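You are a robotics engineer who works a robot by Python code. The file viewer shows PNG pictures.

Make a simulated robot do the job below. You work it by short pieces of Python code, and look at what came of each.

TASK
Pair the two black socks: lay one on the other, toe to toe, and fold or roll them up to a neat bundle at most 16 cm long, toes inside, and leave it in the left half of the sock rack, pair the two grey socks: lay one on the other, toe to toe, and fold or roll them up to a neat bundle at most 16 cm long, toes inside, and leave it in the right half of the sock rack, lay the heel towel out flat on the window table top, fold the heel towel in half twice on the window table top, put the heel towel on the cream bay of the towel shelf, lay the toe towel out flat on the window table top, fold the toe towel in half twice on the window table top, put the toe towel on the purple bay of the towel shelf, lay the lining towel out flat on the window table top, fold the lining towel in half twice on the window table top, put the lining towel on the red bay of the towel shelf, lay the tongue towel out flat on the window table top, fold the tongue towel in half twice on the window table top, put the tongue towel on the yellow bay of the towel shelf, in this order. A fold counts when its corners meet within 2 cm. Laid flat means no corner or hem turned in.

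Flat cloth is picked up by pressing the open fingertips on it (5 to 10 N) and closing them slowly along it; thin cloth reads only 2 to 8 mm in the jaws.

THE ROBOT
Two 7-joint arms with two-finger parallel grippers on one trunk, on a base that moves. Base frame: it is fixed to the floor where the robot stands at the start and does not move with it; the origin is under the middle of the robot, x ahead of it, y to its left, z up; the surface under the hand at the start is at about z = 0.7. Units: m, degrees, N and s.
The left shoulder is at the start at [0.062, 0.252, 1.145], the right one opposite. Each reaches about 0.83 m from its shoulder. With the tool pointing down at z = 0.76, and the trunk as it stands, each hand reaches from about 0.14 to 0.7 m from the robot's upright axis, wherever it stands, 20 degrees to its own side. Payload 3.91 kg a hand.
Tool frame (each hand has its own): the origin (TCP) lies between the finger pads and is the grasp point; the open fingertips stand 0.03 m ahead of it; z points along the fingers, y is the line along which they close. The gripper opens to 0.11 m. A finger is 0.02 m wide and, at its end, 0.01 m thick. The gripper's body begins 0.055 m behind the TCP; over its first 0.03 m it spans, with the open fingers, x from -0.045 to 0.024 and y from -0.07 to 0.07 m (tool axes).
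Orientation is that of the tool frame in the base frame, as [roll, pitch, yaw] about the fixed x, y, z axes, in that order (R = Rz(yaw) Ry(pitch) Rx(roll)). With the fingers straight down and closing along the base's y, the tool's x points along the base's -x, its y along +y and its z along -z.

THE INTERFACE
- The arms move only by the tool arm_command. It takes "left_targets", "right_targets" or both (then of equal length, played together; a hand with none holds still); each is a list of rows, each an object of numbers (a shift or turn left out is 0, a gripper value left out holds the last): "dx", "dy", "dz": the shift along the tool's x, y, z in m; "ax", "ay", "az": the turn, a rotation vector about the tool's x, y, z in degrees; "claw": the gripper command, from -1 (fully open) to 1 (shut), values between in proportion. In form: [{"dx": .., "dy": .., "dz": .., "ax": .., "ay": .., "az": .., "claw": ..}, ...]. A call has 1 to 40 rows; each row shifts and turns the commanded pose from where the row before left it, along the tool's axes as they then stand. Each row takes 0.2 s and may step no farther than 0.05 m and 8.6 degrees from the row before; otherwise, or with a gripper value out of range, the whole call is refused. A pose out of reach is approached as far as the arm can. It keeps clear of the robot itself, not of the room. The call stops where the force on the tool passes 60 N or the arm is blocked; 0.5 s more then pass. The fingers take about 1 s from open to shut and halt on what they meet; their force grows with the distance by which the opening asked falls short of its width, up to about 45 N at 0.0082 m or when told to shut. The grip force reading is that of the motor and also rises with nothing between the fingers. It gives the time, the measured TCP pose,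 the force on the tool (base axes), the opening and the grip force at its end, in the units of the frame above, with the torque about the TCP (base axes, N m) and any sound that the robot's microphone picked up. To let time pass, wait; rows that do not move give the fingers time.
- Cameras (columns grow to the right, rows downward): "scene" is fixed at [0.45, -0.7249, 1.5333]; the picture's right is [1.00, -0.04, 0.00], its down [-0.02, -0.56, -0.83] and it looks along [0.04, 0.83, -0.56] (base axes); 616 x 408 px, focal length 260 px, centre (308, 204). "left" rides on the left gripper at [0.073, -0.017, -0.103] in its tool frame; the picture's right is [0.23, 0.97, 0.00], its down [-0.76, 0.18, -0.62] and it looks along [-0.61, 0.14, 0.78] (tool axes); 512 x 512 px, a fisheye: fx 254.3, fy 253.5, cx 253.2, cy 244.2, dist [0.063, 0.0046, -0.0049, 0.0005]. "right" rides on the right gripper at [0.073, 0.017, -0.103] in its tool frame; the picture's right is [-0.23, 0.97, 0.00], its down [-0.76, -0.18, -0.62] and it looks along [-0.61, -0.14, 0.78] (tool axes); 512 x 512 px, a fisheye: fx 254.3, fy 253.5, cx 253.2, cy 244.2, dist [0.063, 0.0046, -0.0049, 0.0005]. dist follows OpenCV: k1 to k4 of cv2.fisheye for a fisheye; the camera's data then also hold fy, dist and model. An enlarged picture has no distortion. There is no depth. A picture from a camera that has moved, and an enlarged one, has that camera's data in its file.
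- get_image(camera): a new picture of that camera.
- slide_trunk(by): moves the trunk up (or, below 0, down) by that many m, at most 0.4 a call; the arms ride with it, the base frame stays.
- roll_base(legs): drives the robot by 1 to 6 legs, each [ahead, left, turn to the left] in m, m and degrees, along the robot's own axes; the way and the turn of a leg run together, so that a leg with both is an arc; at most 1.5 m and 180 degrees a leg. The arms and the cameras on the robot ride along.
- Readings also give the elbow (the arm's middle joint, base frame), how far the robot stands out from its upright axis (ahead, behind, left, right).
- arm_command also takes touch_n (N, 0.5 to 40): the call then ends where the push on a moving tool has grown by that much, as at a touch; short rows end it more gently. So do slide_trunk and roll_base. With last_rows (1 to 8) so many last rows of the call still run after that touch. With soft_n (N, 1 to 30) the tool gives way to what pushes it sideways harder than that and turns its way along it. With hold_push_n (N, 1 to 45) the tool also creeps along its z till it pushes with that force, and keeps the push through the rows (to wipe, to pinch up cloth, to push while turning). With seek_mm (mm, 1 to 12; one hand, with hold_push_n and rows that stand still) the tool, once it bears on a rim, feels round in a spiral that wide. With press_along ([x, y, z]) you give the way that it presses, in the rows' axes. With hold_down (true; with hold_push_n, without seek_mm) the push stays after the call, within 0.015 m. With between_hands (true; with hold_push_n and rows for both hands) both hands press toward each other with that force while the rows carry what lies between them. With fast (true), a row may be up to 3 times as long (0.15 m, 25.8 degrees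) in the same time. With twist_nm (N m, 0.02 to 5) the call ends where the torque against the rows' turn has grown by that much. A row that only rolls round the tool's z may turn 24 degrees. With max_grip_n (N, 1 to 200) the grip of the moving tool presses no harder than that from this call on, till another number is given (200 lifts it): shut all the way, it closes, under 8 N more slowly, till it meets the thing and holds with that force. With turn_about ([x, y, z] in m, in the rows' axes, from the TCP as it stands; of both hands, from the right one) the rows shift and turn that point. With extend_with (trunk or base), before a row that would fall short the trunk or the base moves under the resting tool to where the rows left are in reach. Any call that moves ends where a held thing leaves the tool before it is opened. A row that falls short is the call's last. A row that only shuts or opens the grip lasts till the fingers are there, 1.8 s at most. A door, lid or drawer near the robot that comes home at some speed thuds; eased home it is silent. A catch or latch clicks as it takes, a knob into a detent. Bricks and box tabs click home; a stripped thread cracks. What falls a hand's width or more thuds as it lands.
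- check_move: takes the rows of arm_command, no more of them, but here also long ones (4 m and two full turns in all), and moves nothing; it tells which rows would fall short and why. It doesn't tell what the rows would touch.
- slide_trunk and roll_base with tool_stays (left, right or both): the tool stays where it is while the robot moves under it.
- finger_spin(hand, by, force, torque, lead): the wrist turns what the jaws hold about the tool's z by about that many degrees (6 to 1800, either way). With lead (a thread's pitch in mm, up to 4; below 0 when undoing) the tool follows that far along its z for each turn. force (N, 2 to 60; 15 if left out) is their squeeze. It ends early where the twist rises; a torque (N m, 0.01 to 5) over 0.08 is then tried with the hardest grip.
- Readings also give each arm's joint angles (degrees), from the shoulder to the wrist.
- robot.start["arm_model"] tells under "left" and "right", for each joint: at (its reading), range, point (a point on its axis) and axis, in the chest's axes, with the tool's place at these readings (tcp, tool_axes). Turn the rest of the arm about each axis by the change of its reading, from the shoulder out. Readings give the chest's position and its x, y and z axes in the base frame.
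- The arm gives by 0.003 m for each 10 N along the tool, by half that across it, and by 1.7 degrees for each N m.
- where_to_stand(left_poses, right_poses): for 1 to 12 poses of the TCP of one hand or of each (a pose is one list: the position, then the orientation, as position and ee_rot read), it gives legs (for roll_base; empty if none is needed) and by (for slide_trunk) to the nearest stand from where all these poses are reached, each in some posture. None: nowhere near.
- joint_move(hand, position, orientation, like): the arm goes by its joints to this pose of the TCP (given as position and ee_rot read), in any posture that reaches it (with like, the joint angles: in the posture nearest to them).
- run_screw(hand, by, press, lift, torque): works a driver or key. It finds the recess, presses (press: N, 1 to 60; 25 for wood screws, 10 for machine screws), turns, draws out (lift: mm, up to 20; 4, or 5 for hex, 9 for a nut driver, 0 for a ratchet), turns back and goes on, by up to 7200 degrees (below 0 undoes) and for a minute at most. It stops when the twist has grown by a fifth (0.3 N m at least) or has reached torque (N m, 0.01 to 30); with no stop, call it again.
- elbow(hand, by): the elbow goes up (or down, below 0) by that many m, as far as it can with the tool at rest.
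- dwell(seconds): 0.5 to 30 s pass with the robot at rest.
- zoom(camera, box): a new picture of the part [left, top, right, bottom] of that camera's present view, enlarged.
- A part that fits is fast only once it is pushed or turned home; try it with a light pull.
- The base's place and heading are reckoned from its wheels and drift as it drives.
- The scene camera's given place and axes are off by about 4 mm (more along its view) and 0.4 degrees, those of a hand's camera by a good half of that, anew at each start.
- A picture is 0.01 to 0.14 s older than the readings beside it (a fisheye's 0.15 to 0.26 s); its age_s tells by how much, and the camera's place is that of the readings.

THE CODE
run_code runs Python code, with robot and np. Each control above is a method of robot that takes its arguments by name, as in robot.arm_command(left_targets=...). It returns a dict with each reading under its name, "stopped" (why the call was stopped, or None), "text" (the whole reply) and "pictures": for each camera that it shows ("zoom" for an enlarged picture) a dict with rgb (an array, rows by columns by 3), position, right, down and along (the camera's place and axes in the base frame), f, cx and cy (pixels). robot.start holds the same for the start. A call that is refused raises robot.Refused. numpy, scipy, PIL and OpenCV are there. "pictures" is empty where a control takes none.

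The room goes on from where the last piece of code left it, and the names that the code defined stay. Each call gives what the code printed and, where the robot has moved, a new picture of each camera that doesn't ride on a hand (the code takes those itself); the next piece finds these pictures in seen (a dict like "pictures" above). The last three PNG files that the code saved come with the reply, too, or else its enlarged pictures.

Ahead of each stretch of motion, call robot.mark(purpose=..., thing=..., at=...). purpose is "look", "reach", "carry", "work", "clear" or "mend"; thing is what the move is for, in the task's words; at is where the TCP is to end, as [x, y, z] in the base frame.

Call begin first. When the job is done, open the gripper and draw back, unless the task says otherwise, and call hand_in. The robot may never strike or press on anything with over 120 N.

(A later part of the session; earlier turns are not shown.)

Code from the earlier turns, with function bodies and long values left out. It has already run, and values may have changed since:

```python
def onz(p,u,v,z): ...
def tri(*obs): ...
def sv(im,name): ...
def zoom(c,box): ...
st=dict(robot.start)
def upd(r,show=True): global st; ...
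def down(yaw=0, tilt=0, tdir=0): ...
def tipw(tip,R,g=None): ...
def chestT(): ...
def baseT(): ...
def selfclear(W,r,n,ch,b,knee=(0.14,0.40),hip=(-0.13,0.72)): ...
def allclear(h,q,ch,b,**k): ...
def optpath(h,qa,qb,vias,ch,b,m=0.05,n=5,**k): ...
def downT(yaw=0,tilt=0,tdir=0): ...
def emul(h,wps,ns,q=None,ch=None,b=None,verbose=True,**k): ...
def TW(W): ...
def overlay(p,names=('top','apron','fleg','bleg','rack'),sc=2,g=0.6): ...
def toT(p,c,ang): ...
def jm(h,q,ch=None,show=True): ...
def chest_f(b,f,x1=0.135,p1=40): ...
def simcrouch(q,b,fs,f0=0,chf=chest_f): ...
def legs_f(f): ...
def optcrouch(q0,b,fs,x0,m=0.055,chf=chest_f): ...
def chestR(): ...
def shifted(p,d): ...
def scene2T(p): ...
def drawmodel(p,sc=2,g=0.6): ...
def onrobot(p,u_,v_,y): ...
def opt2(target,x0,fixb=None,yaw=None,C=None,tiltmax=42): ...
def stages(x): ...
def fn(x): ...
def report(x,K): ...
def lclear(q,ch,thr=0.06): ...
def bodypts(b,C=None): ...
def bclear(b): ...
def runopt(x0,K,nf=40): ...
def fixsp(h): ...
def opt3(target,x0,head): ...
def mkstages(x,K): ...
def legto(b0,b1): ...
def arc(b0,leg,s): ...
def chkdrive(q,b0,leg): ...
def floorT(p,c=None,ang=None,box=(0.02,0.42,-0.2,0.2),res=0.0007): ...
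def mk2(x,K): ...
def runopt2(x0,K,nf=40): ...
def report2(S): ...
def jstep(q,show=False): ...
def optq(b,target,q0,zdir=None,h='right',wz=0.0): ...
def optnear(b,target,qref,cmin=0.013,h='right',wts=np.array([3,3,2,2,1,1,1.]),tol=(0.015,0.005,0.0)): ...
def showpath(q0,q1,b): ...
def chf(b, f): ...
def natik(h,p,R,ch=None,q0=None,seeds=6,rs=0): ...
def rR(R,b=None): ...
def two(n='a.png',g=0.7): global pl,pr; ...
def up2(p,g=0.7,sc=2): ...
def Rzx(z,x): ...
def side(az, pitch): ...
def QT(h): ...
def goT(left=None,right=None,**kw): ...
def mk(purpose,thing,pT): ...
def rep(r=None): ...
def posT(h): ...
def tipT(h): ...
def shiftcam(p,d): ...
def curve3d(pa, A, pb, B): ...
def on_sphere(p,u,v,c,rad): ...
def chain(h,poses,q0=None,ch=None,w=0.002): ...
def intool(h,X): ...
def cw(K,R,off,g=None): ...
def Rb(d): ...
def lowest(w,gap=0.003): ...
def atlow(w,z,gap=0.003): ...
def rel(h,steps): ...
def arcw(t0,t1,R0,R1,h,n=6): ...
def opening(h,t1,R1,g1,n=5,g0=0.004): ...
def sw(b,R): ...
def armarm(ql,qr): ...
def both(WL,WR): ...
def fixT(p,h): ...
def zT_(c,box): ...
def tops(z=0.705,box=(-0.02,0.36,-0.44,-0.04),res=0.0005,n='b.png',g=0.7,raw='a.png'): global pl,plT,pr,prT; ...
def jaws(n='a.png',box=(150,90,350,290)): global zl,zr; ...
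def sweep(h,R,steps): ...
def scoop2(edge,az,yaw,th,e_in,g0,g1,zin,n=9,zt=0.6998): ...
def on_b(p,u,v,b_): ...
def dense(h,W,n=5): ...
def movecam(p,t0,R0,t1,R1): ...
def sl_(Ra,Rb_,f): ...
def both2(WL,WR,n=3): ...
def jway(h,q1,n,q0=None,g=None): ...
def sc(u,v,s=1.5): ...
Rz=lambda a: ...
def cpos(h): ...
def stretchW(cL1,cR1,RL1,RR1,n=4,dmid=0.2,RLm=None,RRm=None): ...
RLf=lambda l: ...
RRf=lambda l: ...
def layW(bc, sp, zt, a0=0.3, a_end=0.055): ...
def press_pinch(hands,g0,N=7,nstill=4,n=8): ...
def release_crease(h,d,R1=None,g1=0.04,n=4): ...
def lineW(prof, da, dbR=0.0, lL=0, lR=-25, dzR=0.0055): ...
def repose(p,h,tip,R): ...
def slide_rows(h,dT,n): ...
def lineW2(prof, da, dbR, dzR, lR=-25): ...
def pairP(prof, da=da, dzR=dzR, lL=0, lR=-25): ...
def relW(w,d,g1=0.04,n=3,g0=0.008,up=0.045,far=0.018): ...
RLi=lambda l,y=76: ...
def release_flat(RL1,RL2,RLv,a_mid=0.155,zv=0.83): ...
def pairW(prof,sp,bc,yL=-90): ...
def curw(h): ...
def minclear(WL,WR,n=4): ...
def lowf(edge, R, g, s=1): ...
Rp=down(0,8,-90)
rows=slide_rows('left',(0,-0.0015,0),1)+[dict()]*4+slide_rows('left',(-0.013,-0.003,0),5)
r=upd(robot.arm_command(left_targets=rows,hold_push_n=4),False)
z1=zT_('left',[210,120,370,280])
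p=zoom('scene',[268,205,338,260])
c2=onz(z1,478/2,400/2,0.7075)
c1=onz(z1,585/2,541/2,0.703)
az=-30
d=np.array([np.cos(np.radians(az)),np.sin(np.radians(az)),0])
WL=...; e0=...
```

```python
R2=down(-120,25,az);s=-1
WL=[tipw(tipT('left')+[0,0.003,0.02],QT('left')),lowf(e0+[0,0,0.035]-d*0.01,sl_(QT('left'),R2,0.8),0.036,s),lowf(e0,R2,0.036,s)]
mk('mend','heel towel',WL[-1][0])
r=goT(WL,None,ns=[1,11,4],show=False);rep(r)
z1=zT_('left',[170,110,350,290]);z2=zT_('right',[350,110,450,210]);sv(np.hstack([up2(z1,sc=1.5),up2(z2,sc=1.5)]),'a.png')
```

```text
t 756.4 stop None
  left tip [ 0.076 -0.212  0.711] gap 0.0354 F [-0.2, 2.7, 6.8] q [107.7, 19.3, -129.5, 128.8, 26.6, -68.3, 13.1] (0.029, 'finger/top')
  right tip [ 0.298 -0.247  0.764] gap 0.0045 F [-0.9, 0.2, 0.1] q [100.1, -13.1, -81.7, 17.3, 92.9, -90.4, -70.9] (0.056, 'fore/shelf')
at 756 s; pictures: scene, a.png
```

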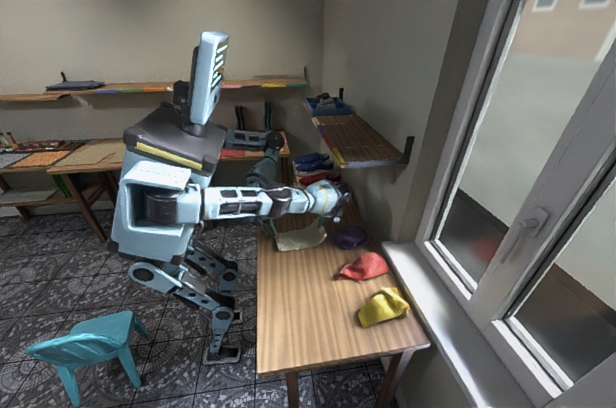

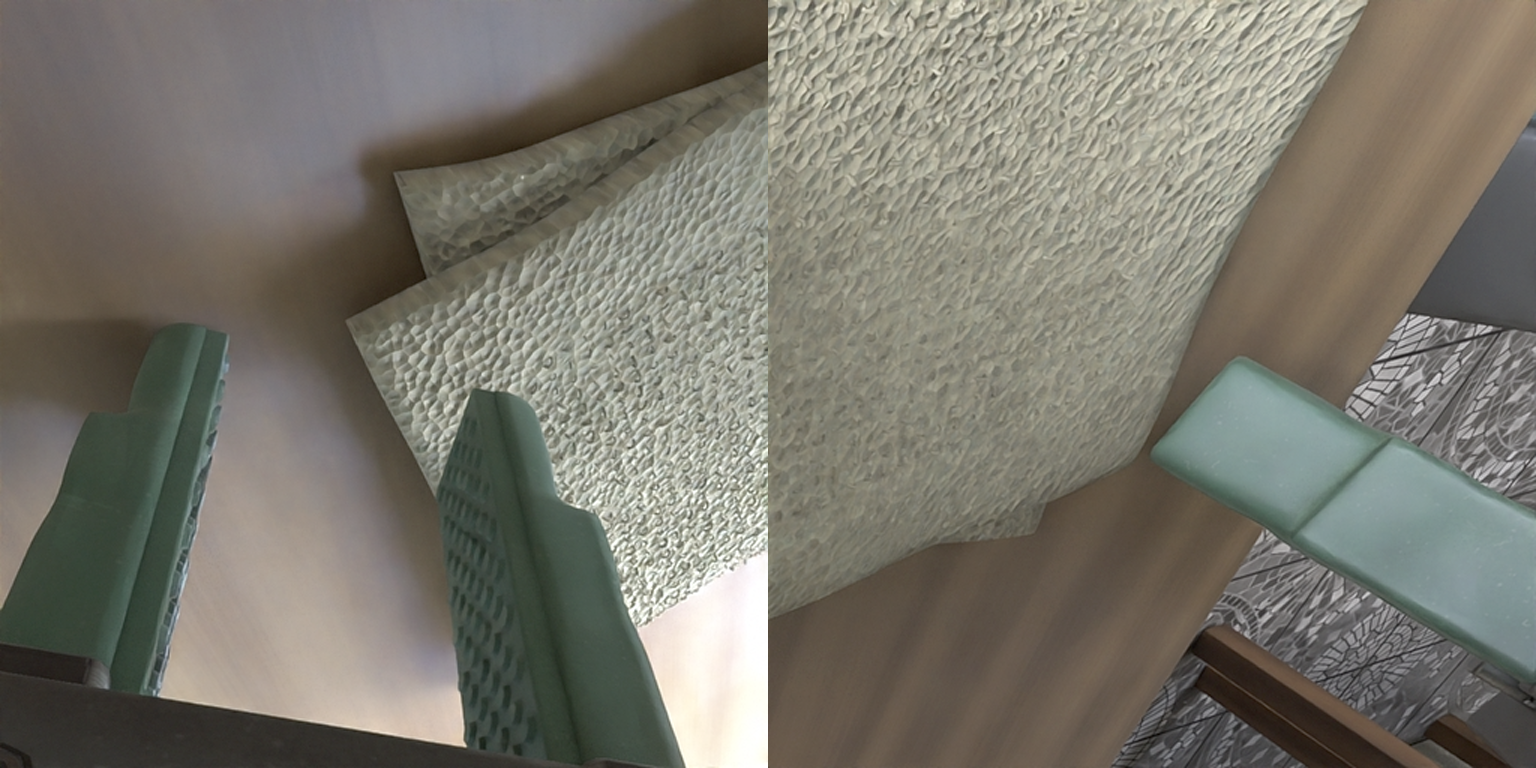

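```python
c2,e2=tri((z1,348/1.5,323/1.5),(z2,(1143-768)/1.5,455/1.5));c1,e1=tri((z1,397/1.5,176/1.5),(z2,(1033-768)/1.5,533/1.5));print(c1,e1,c2,e2)
print(onz(z1,348/1.5,323/1.5,0.7085),onz(z1,397/1.5,176/1.5,0.7045))
print('lower edge now',tipT('left')-QT('left').apply([0,0.0177,0]), onz(z1,226/1.5,333/1.5,0.7035))
```

```text
[ 0.0948 -0.1848  0.7063] [0.001, 0.001] [ 0.0801 -0.2015  0.7105] [0.0024, 0.0024]
[ 0.08191563 -0.20063992  0.7085    ] [ 0.09597651 -0.18499467  0.7045    ]
lower edge now [ 0.06204199 -0.20346829  0.70384258] [ 0.0650056  -0.19618737  0.7035    ]
at 756 s; pictures: none, as the robot has not moved
```

```python
WL=[lowf((0.076,-0.207,0.7052),R2,0.036,s),lowf((0.088,-0.210,0.7055),R2,0.032,s),lowf((0.091,-0.2115,0.709),R2,0.022,s),lowf((0.092,-0.212,0.712),R2,0.012,s),lowf((0.092,-0.212,0.714),R2,0.003,s),lowf((0.092,-0.212,0.714),R2,0.003,s)[:2]+(0.0,)]
mk('mend','heel towel',WL[-1][0])
r=goT(WL,None,ns=[2,2,1,1,1,2],show=False);rep(r)
z1=zT_('left',[170,110,350,290]);z2=zT_('right',[350,110,450,210]);sv(np.hstack([up2(z1,sc=1.5),up2(z2,sc=1.5)]),'a.png')
```

```text
t 763.3 stop None
  left tip [ 0.092 -0.213  0.713] gap 0.0046 F [1.0, 0.4, 0.4] q [108.8, 20.3, -129.1, 127.1, 27.3, -65.8, 11.2] (0.03, 'finger/top')
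  right tip [ 0.298 -0.247  0.764] gap 0.0045 F [-0.8, 0.7, -0.9] q [100.1, -13.2, -81.7, 17.1, 93.0, -90.4, -71.0] (0.057, 'fore/shelf')
at 763 s; pictures: scene, a.png
```

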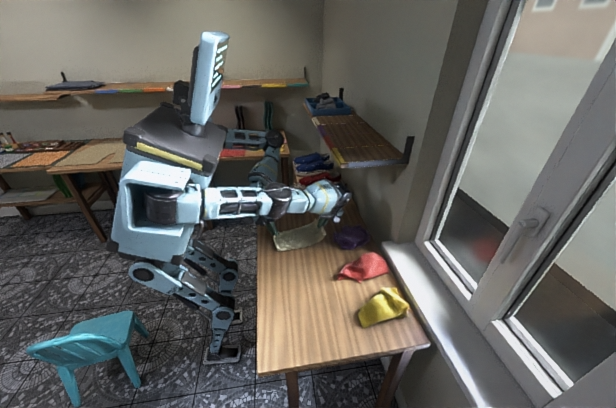

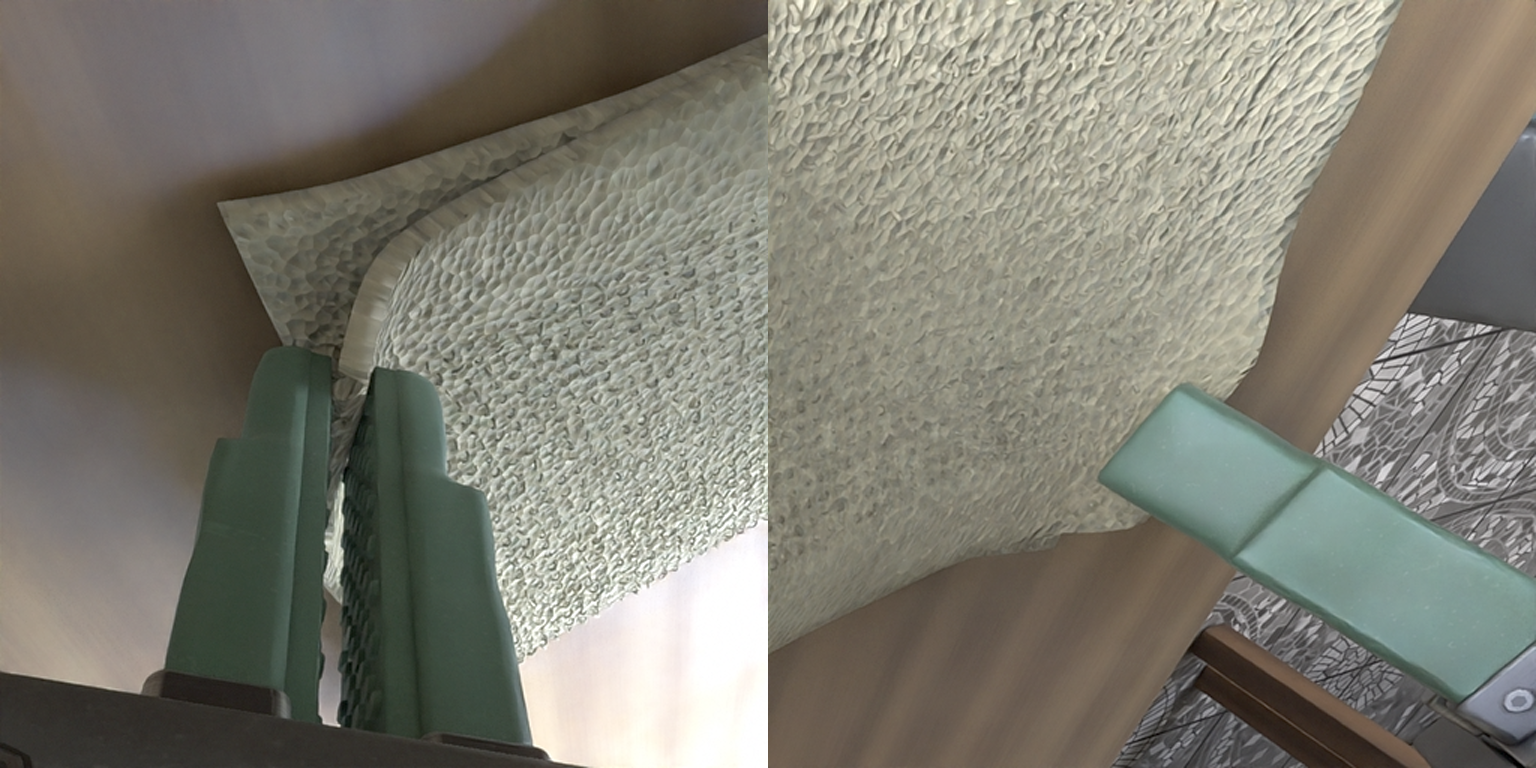

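```python
print('c1',onz(z1,219/1.5,203/1.5,0.7045))
t=tipT('left')
r=goT([tipw(t+[0,0.002,0.014],QT('left'))],None,ns=[2],show=False);rep(r)
z1=zT_('left',[170,110,350,290]);z2=zT_('right',[350,110,450,210]);sv(np.hstack([up2(z1,sc=1.5),up2(z2,sc=1.5)]),'a.png')
p=zoom('scene',[268,205,338,260]);sv(up2(p,0.8,2),'b.png');pS=scene2T(p)
```

```text
c1 [ 0.08693746 -0.17787059  0.7045    ]
t 764.0 stop None
  left tip [ 0.093 -0.211  0.727] gap 0.0046 F [0.4, -0.2, 0.5] q [110.4, 21.0, -128.3, 129.2, 28.8, -66.6, 10.8] (0.044, 'finger/top')
  right tip [ 0.298 -0.247  0.764] gap 0.0045 F [-0.9, 0.4, 0.3] q [100.1, -13.2, -81.7, 17.1, 93.0, -90.4, -71.0] (0.057, 'fore/shelf')
at 764 s; pictures: scene, a.png, b.png
```

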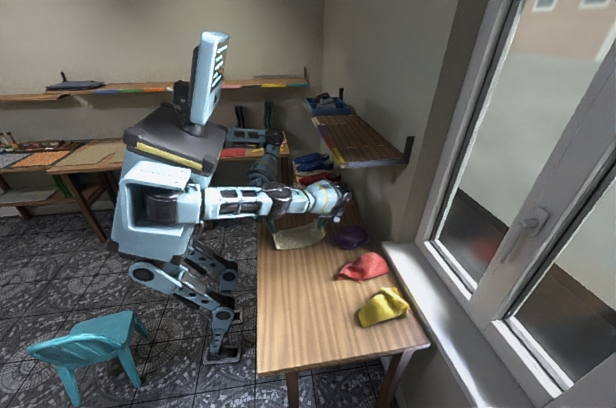

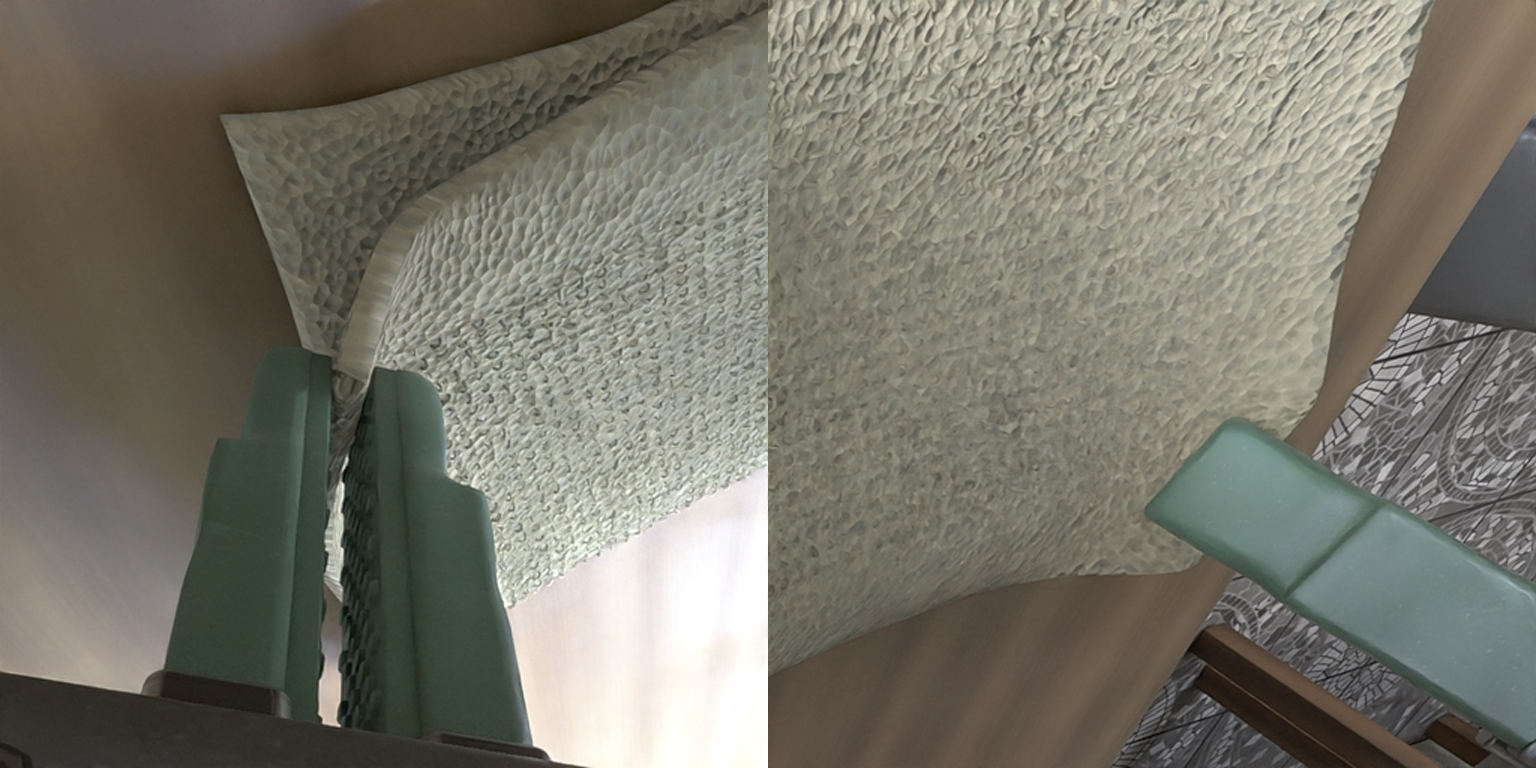

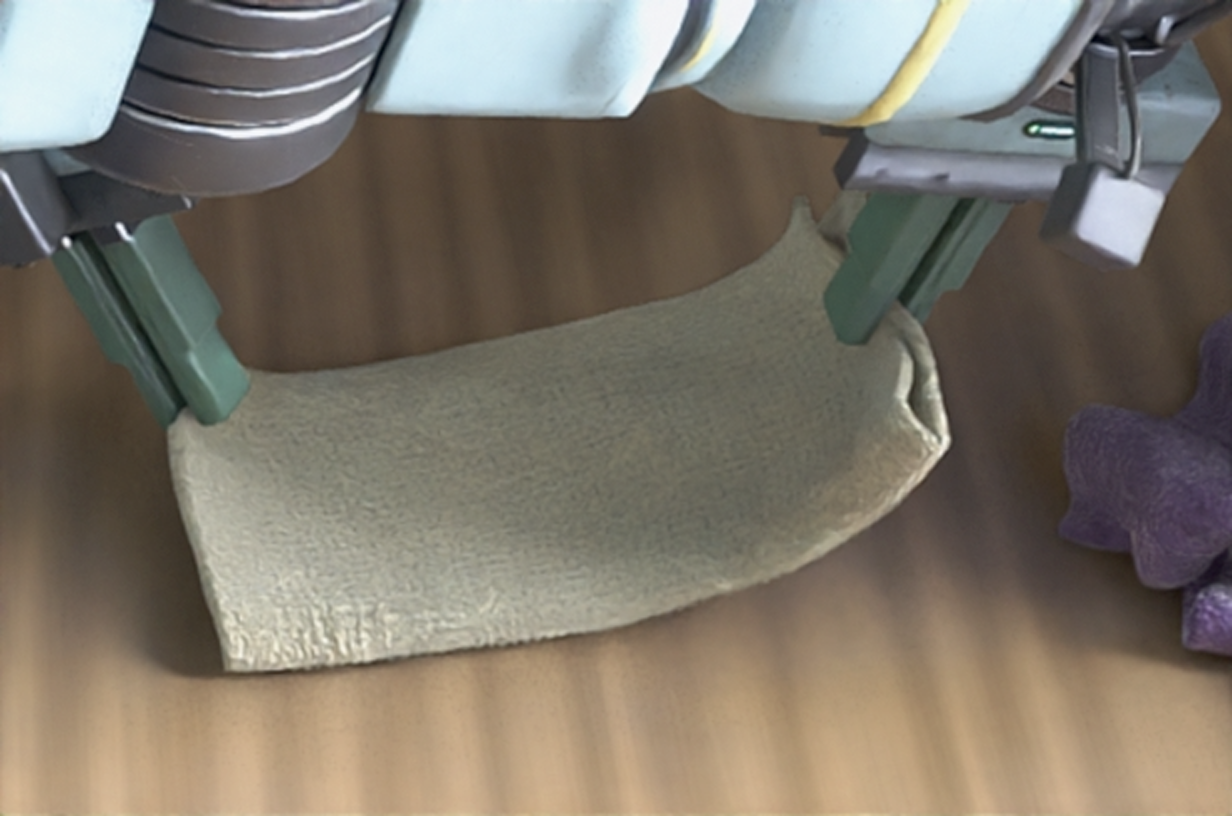

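```python
print('c1',[onz(z1,221/1.5,116/1.5,z).round(4) for z in(0.7045,0.71,0.718)])
z3=zT_('left',[215,160,285,230]);sv(up2(z3,sc=2),'a.png')
print(z1['position'])
```

```text
c1 [array([ 0.0943, -0.1731,  0.7045]), array([ 0.0932, -0.1707,  0.71  ]), array([ 0.0916, -0.1673,  0.718 ])]
[ 0.06698878 -0.11458228  0.8411601 ]
at 764 s; pictures: a.png
```

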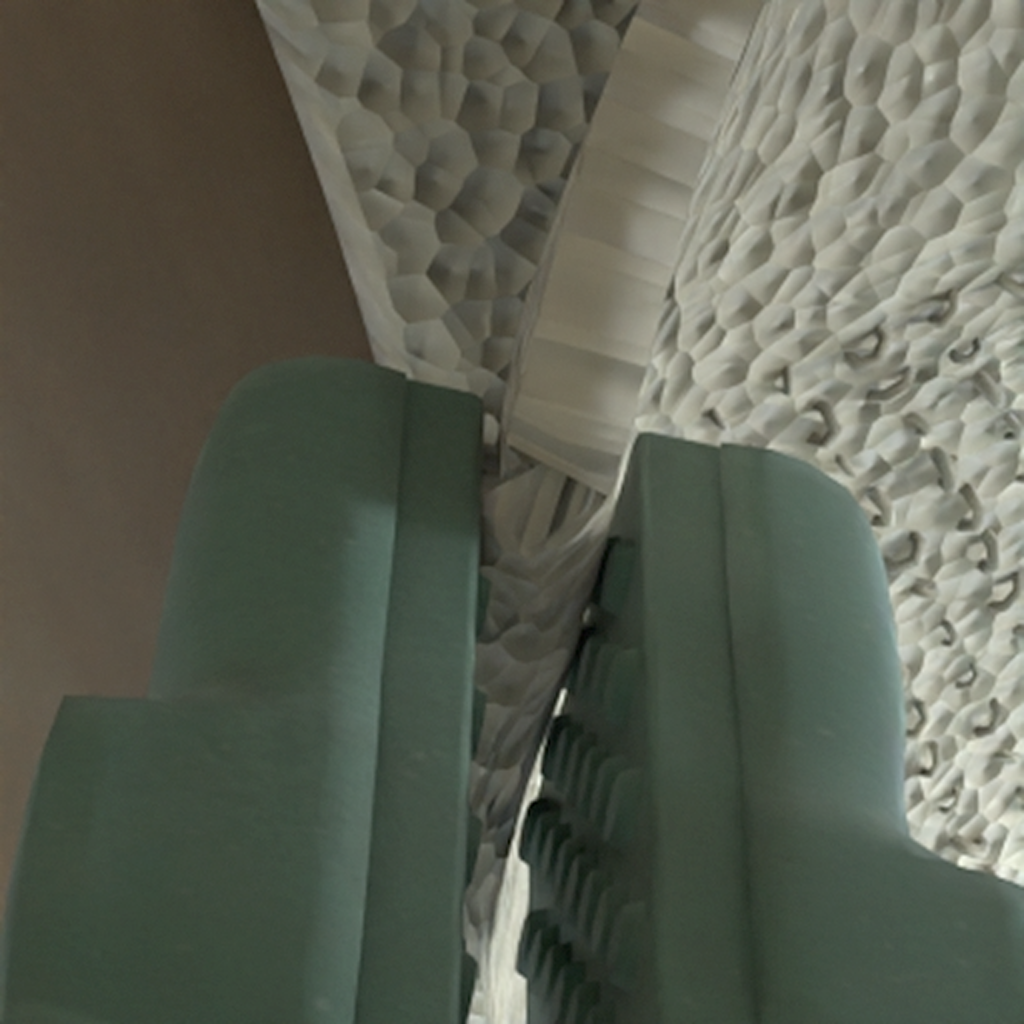

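```python
t=tipT('left')
r=goT([tipw(t+[0.008,0.020,-0.002],QT('left'))],None,ns=[4],show=False);rep(r)
z1=zT_('left',[150,90,350,290]);z2=zT_('right',[350,110,450,210]);sv(np.hstack([up2(z1,sc=1.5),up2(z2,sc=1.5)]),'a.png')
p=zoom('scene',[268,205,338,260]);sv(up2(p,0.8,2),'b.png');pS=scene2T(p)
```

```text
t 765.6 stop None
  left tip [ 0.101 -0.191  0.725] gap 0.0046 F [-0.6, 0.2, 0.9] q [108.9, 26.3, -127.2, 129.6, 27.6, -65.5, 6.3] (0.041, 'finger/top')
  right tip [ 0.298 -0.247  0.764] gap 0.0045 F [0.2, -0.7, 0.1] q [100.4, -13.1, -83.1, 17.4, 94.3, -90.1, -70.8] (0.055, 'fore/shelf')
at 766 s; pictures: scene, a.png, b.png
```

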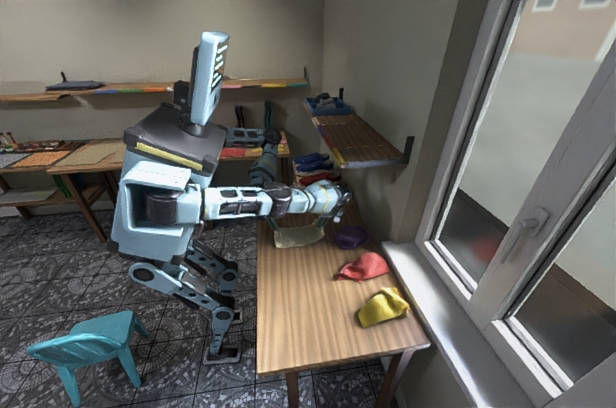

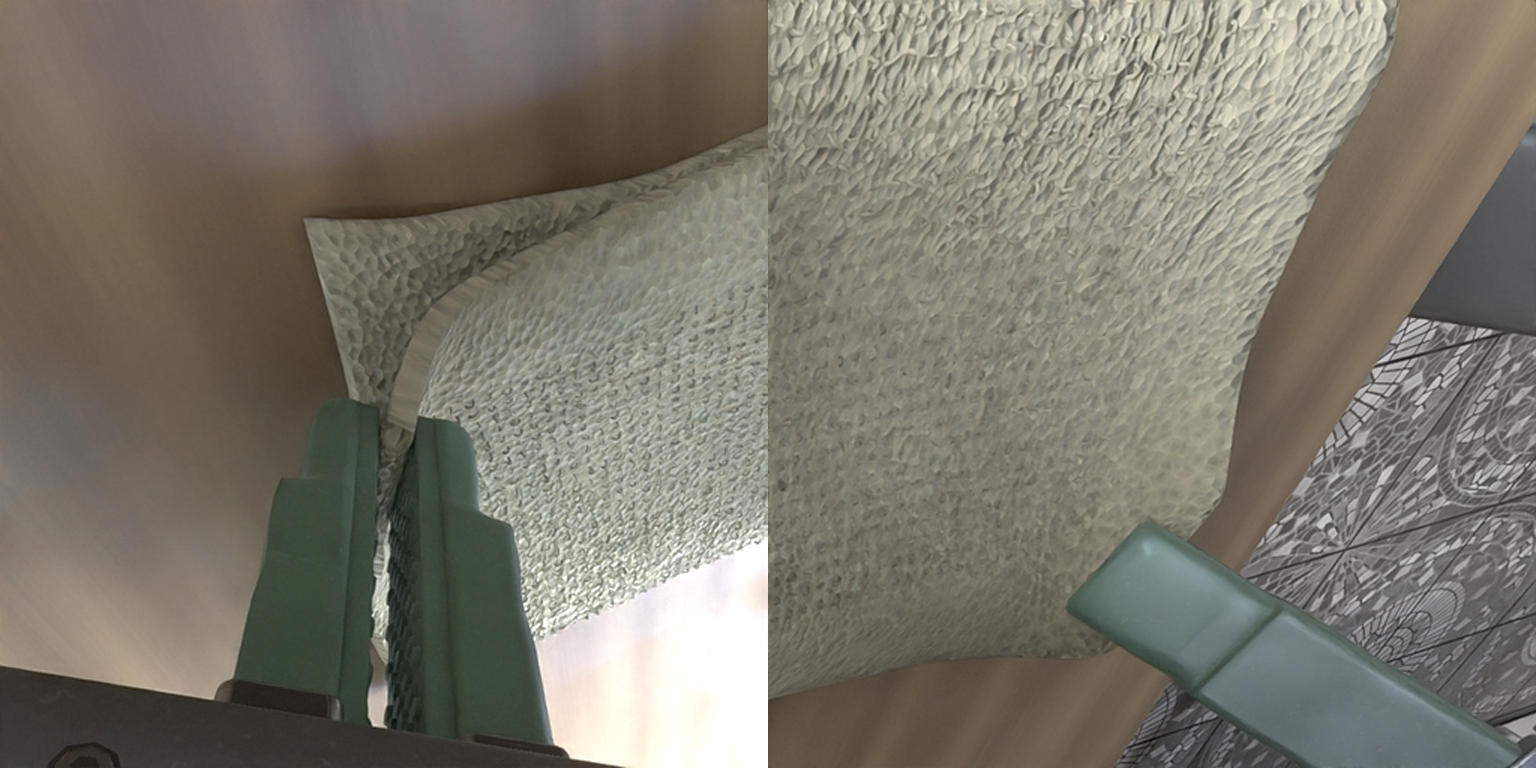

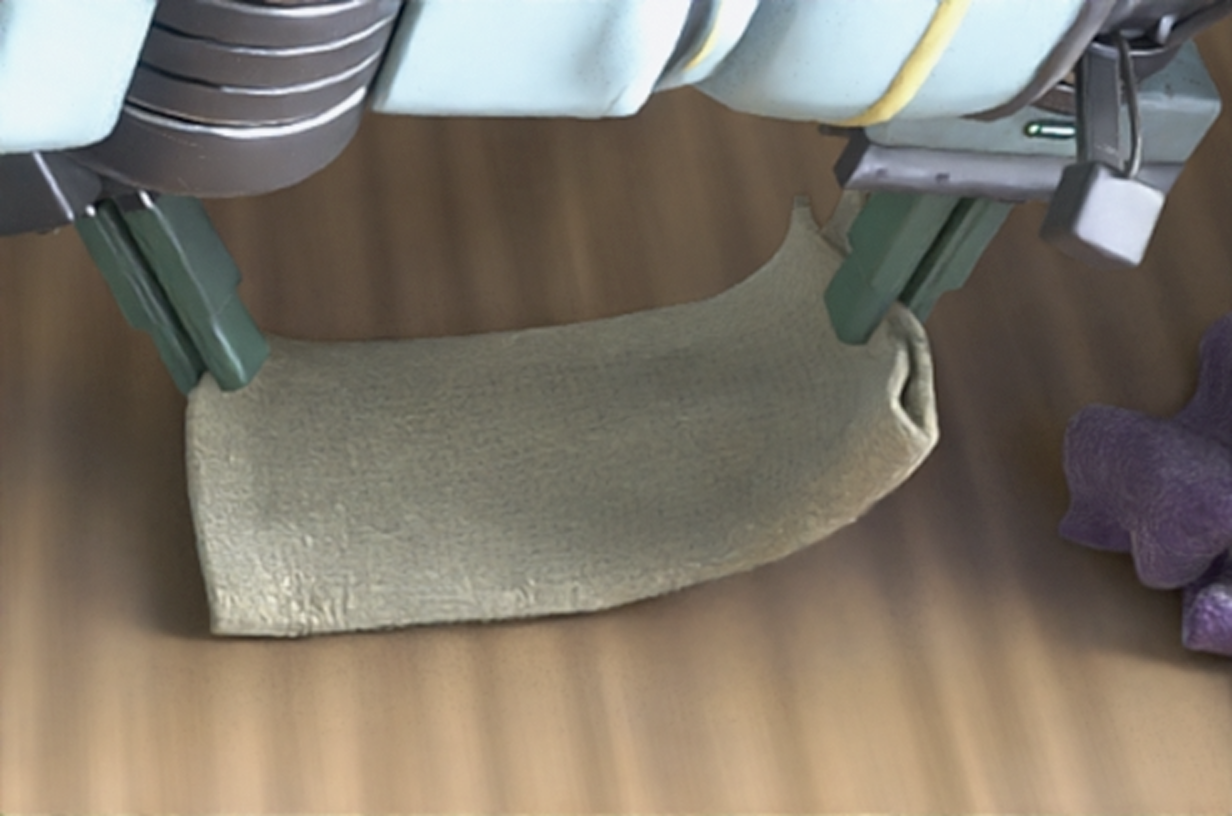

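```python
def Rpair(L,az): return down(-90-az,L,-az),down(90+az,L,az)
def chk_from(WL,WR,ns):
    goT(WL,WR,ns=ns,check=True)
for L,az_ in ((35,20),(25,25),(45,20)):
    RL,RR=Rpair(L,az_)
    WL=[tipw((0.0,-0.20,0.78),RL),tipw((-0.005,-0.213,0.708),RL)];WR=[tipw((0.05,-0.31,0.80),RR),tipw((-0.005,-0.297,0.708),RR)]
    print(L,az_);minclear(WL,WR);chk_from(WL,WR,[8,3])
print(st['stands out'],st['chest position'],baseT())
```

```text
35 20
armarm (0.003, 'body', 'body', 7) L (0.04, 'finger/top', 7) R (0.041, 'finger/top', 7) err 1.578
[9, 3] left hand would fall short: row 5, 6, 7, 8 (row 5: joint 4 at its end (1 is at the shoulder); short by 0.012 m and 1.0 degrees; another posture of the arm reaches the last pose; with extend_with the robot looks for a place from which the rows are in reach)
25 25
armarm (-0.009, 'body', 'body', 7) L (0.04, 'finger/top', 7) R (0.04, 'finger/top', 7) err 1.304
[8, 3] left hand would fall short: row 5, 6, 8 (row 5: joint 4 at its end (1 is at the shoulder); short by 0.011 m and 1.0 degrees; another posture of the arm reaches the last pose; with extend_with the robot looks for a place from which the rows are in reach)
45 20
armarm (0.018, 'body', 'body', 7) L (0.039, 'finger/top', 7) R (0.039, 'finger/top', 7) err 1.045
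[9, 3] left hand would fall short: row 4, 5, 6, 7, 8 (row 4: joint 4 at its end (1 is at the shoulder); short by 0.004 m and 1.0 degrees; another posture of the arm reaches the last pose; with extend_with the robot looks for a place from which the rows are in reach)
right hand would fall short: row 9 (row 9: joint 4 at its end (1 is at the shoulder); short by 0.008 m and 2.0 degrees; another posture of the arm reaches the last pose; with extend_with the robot looks for a place from which the rows are in reach)
[0.7, 0.293, 0.452, 0.318] [0.0551, 0.1522, 1.1396] [np.float64(-0.2643619594340032), np.float64(-0.2578704821869385), np.float64(-1.1000000000000014)]
at 766 s; pictures: scene
```

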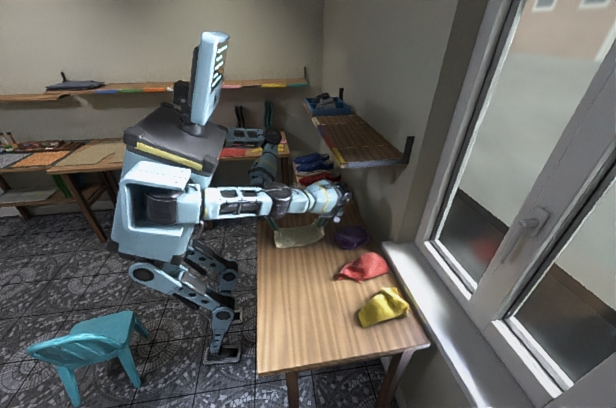

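```python
RLs=lambda l,t=15: Rb(l)*down(-90,t,-90);RRs=lambda l,t=15: Rb(l)*down(90,t,90)
Rl=QT('left');Rr=QT('right')
WL=[tipw((0.06,-0.205,0.722),Rl),tipw((-0.008,-0.214,0.713),Rl)]
WR=[tipw((0.268,-0.25,0.748),Rb(-5)*Rr),tipw((0.211,-0.252,0.716),Rb(-12)*Rr)]
minclear(WL,WR)
mk('mend','heel towel',WL[-1][0])
r=goT(WL,WR,ns=[3,4],show=False);rep(r)
tops(0.707,box=(-0.05,0.27,-0.40,-0.08),res=0.0004)
```

```text
armarm (0.159, 'body', 'body', 0) L (0.034, 'finger/top', 5) R (0.028, 'finger/top', 7) err 0
t 767.6 stop None
  left tip [-0.006 -0.216  0.714] gap 0.0046 F [0.2, 0.0, -0.3] q [96.8, 16.0, -129.4, 137.0, 18.1, -85.1, 18.2] (0.044, 'finger/top')
  right tip [ 0.211 -0.252  0.717] gap 0.0045 F [0.0, 0.4, 0.7] q [90.5, -2.3, -81.5, 40.7, 95.3, -93.0, -57.5] (0.029, 'finger/top')
at 768 s; pictures: scene, b.png, a.png
```

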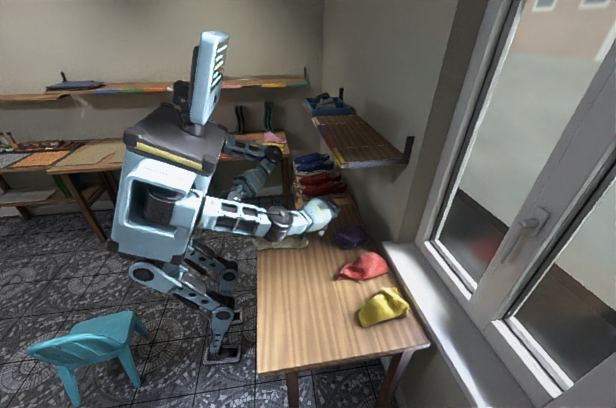

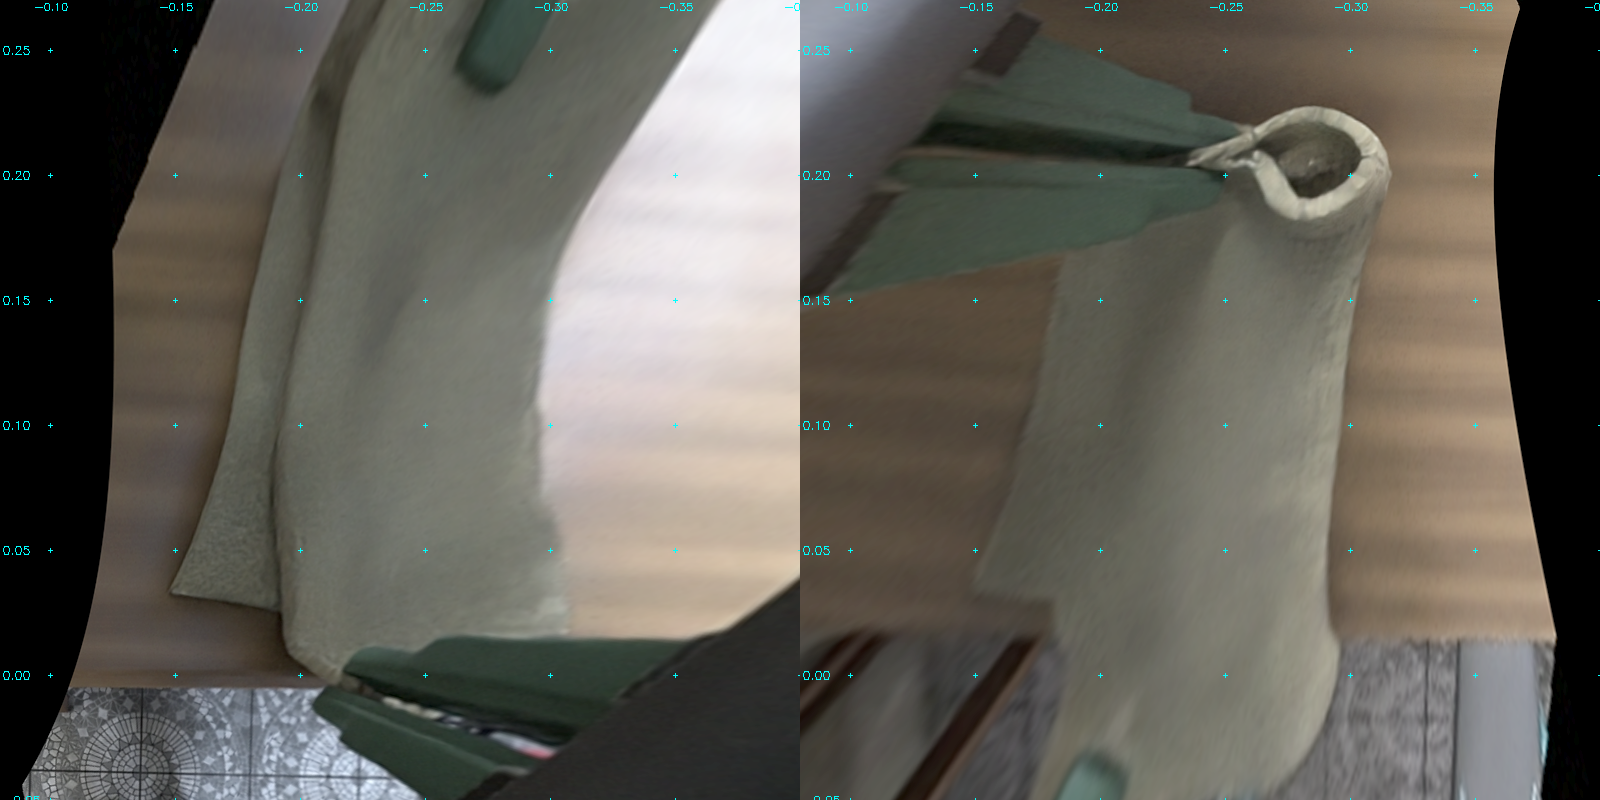

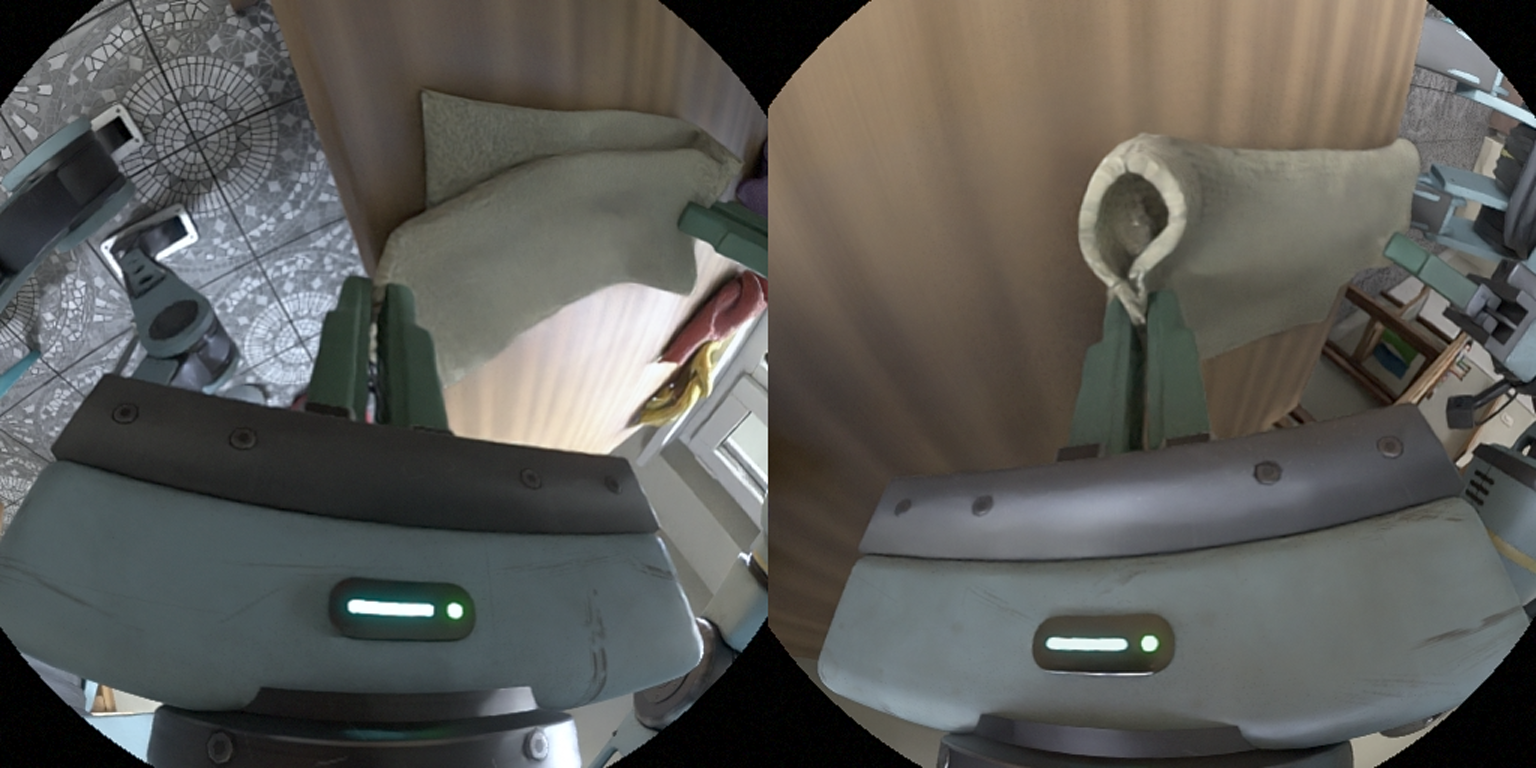

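```python
Rl=QT('left');Rr=QT('right')
WL=[tipw((0.02,-0.205,0.725),Rl),tipw((0.065,-0.192,0.727),Rl)]
WR=[tipw((0.235,-0.252,0.728),Rb(3)*Rr),tipw((0.28,-0.252,0.735),Rb(8)*Rr)]
mk('mend','heel towel',WR[-1][0])
r=goT(WL,WR,ns=[2,4],show=False);rep(r)
tops(0.705,box=(-0.01,0.31,-0.40,-0.08),res=0.0004)
```

```text
Traceback (most recent call last):
  File "code397", line 5, in <module>
    r=goT(WL,WR,ns=[2,4],show=False);rep(r)
  File "code191", line 8, in goT
    def goT(left=None,right=None,**kw): return go(left=TW(left) if left else None,right=TW(right) if right else None,**kw)
                                               ~~^^^^^^^^^^^^^^^^^^^^^^^^^^^^^^^^^^^^^^^^^^^^^^^^^^^^^^^^^^^^^^^^^^^^^^^^^
  File "code55", line 18, in go
    if 'every row is in reach' not in t and not force: raise RuntimeError(t)
                                                       ^^^^^^^^^^^^^^^^^^^^^
RuntimeError: right hand would fall short: row 6 (row 6: the arm is stretched; short by 0.008 m and 1.0 degrees; the last pose is in reach with the trunk moved by -0.15 m; with extend_with the robot looks for a place from which the rows are in reach)
at 768 s; pictures: scene
```

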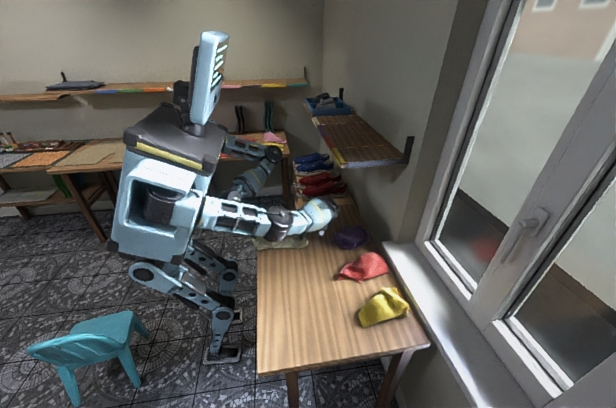

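```python
WR=[tipw((0.235,-0.252,0.728),Rb(6)*Rr),tipw((0.28,-0.252,0.735),Rb(16)*Rr)]
r=goT(WL,WR,ns=[2,4],show=False);rep(r)
tops(0.705,box=(-0.01,0.31,-0.40,-0.08),res=0.0004)
```

```text
t 769.3 stop None
  left tip [ 0.064 -0.192  0.726] gap 0.0046 F [0.3, 0.6, 0.3] q [106.3, 25.0, -128.3, 134.2, 24.0, -71.4, 10.5] (0.043, 'finger/top')
  right tip [ 0.28  -0.252  0.735] gap 0.0045 F [-0.5, 0.0, 1.1] q [94.9, -1.5, -81.7, 42.6, 87.9, -84.7, -58.5] (0.057, 'finger/top')
at 770 s; pictures: scene, b.png, a.png
```

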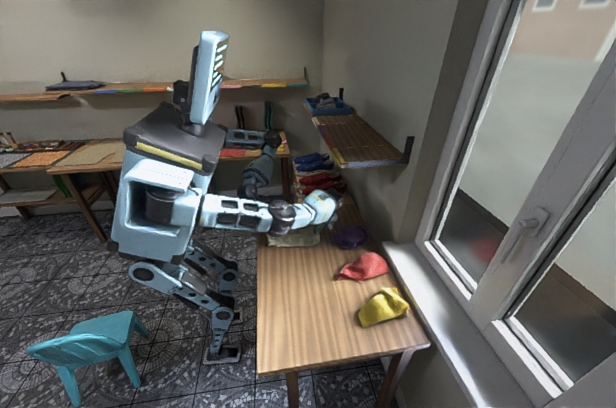

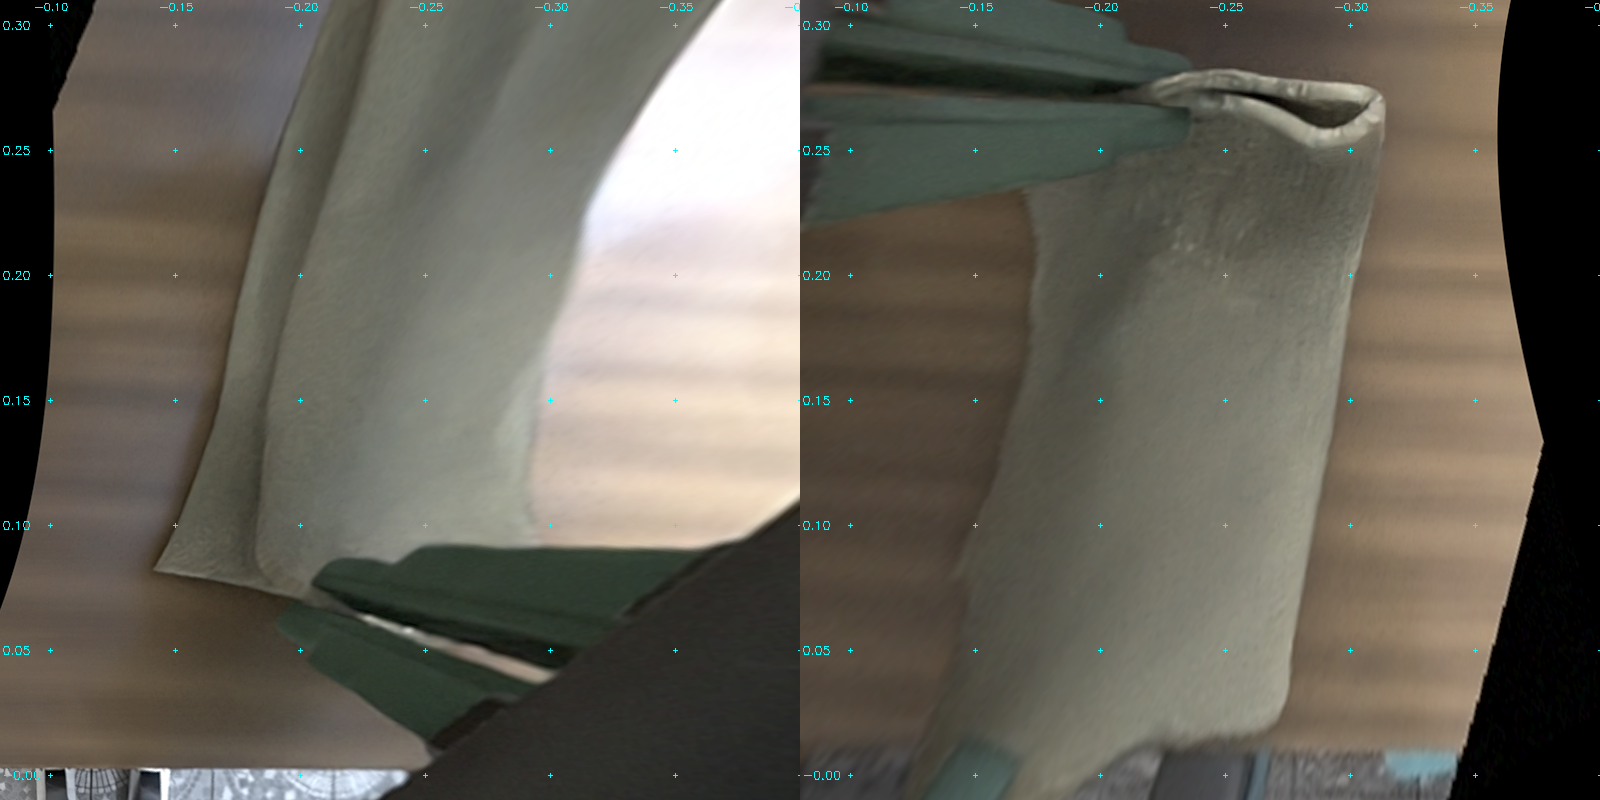

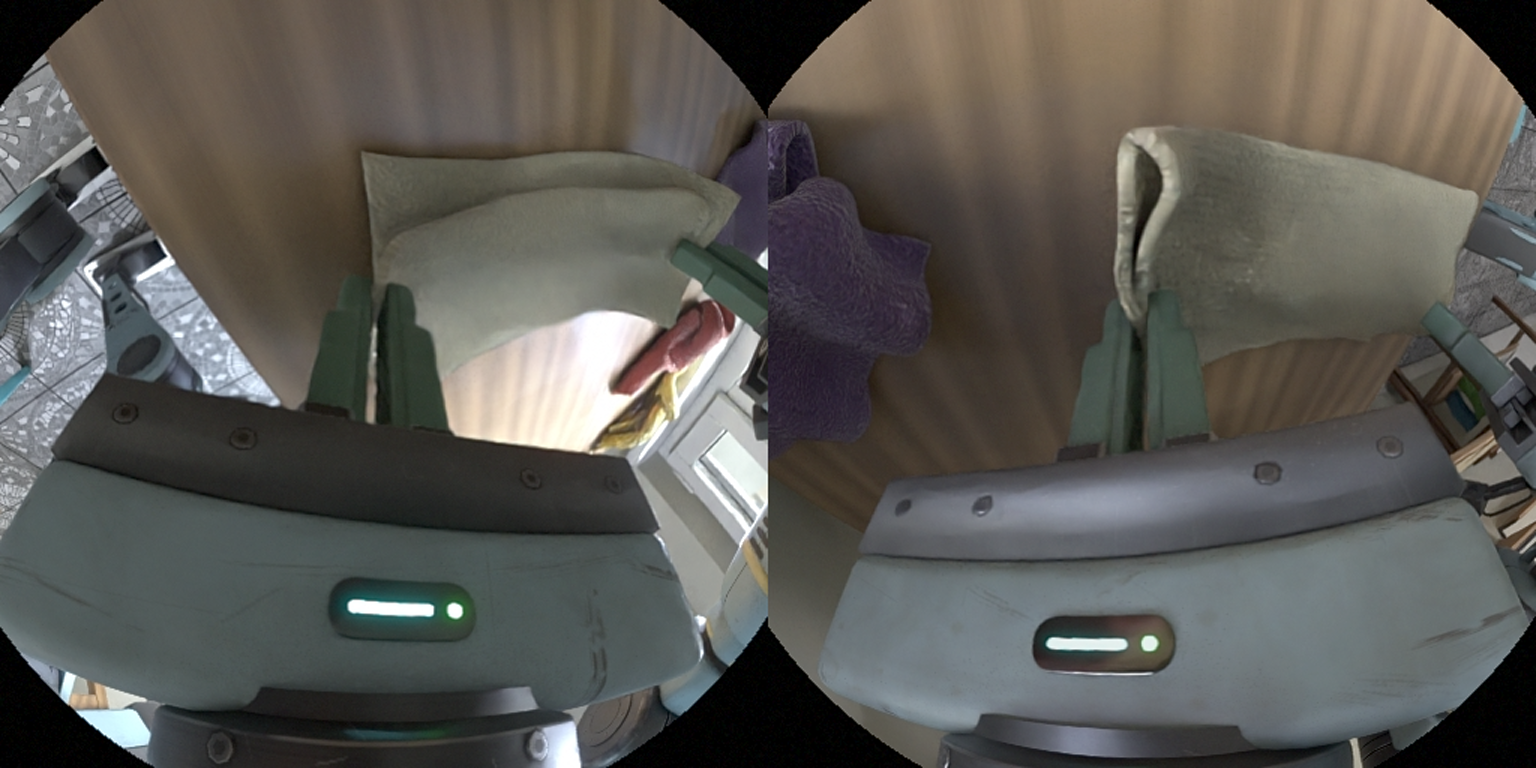

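```python
Rl=QT('left');Rr=QT('right')
WL=[tipw((0.075,-0.125,0.730),Rl)]
WR=[tipw((0.288,-0.19,0.735),Rb(6)*Rr)]
mk('mend','heel towel',WL[-1][0])
r=goT(WL,WR,ns=[6],show=False);rep(r)
tops(0.705,box=(-0.01,0.31,-0.34,-0.02),res=0.0004)
```

```text
t 771.7 stop None
  left tip [ 0.074 -0.124  0.731] gap 0.0046 F [1.2, 0.0, 0.6] q [103.7, 43.3, -126.3, 138.4, 20.2, -66.6, -2.6] (0.048, 'finger/top')
  right tip [ 0.287 -0.191  0.736] gap 0.0045 F [-1.6, -0.1, 0.3] q [95.7, -11.3, -83.1, 34.0, 84.3, -79.1, -57.7] (0.059, 'finger/top')
at 772 s; pictures: scene, b.png, a.png
```

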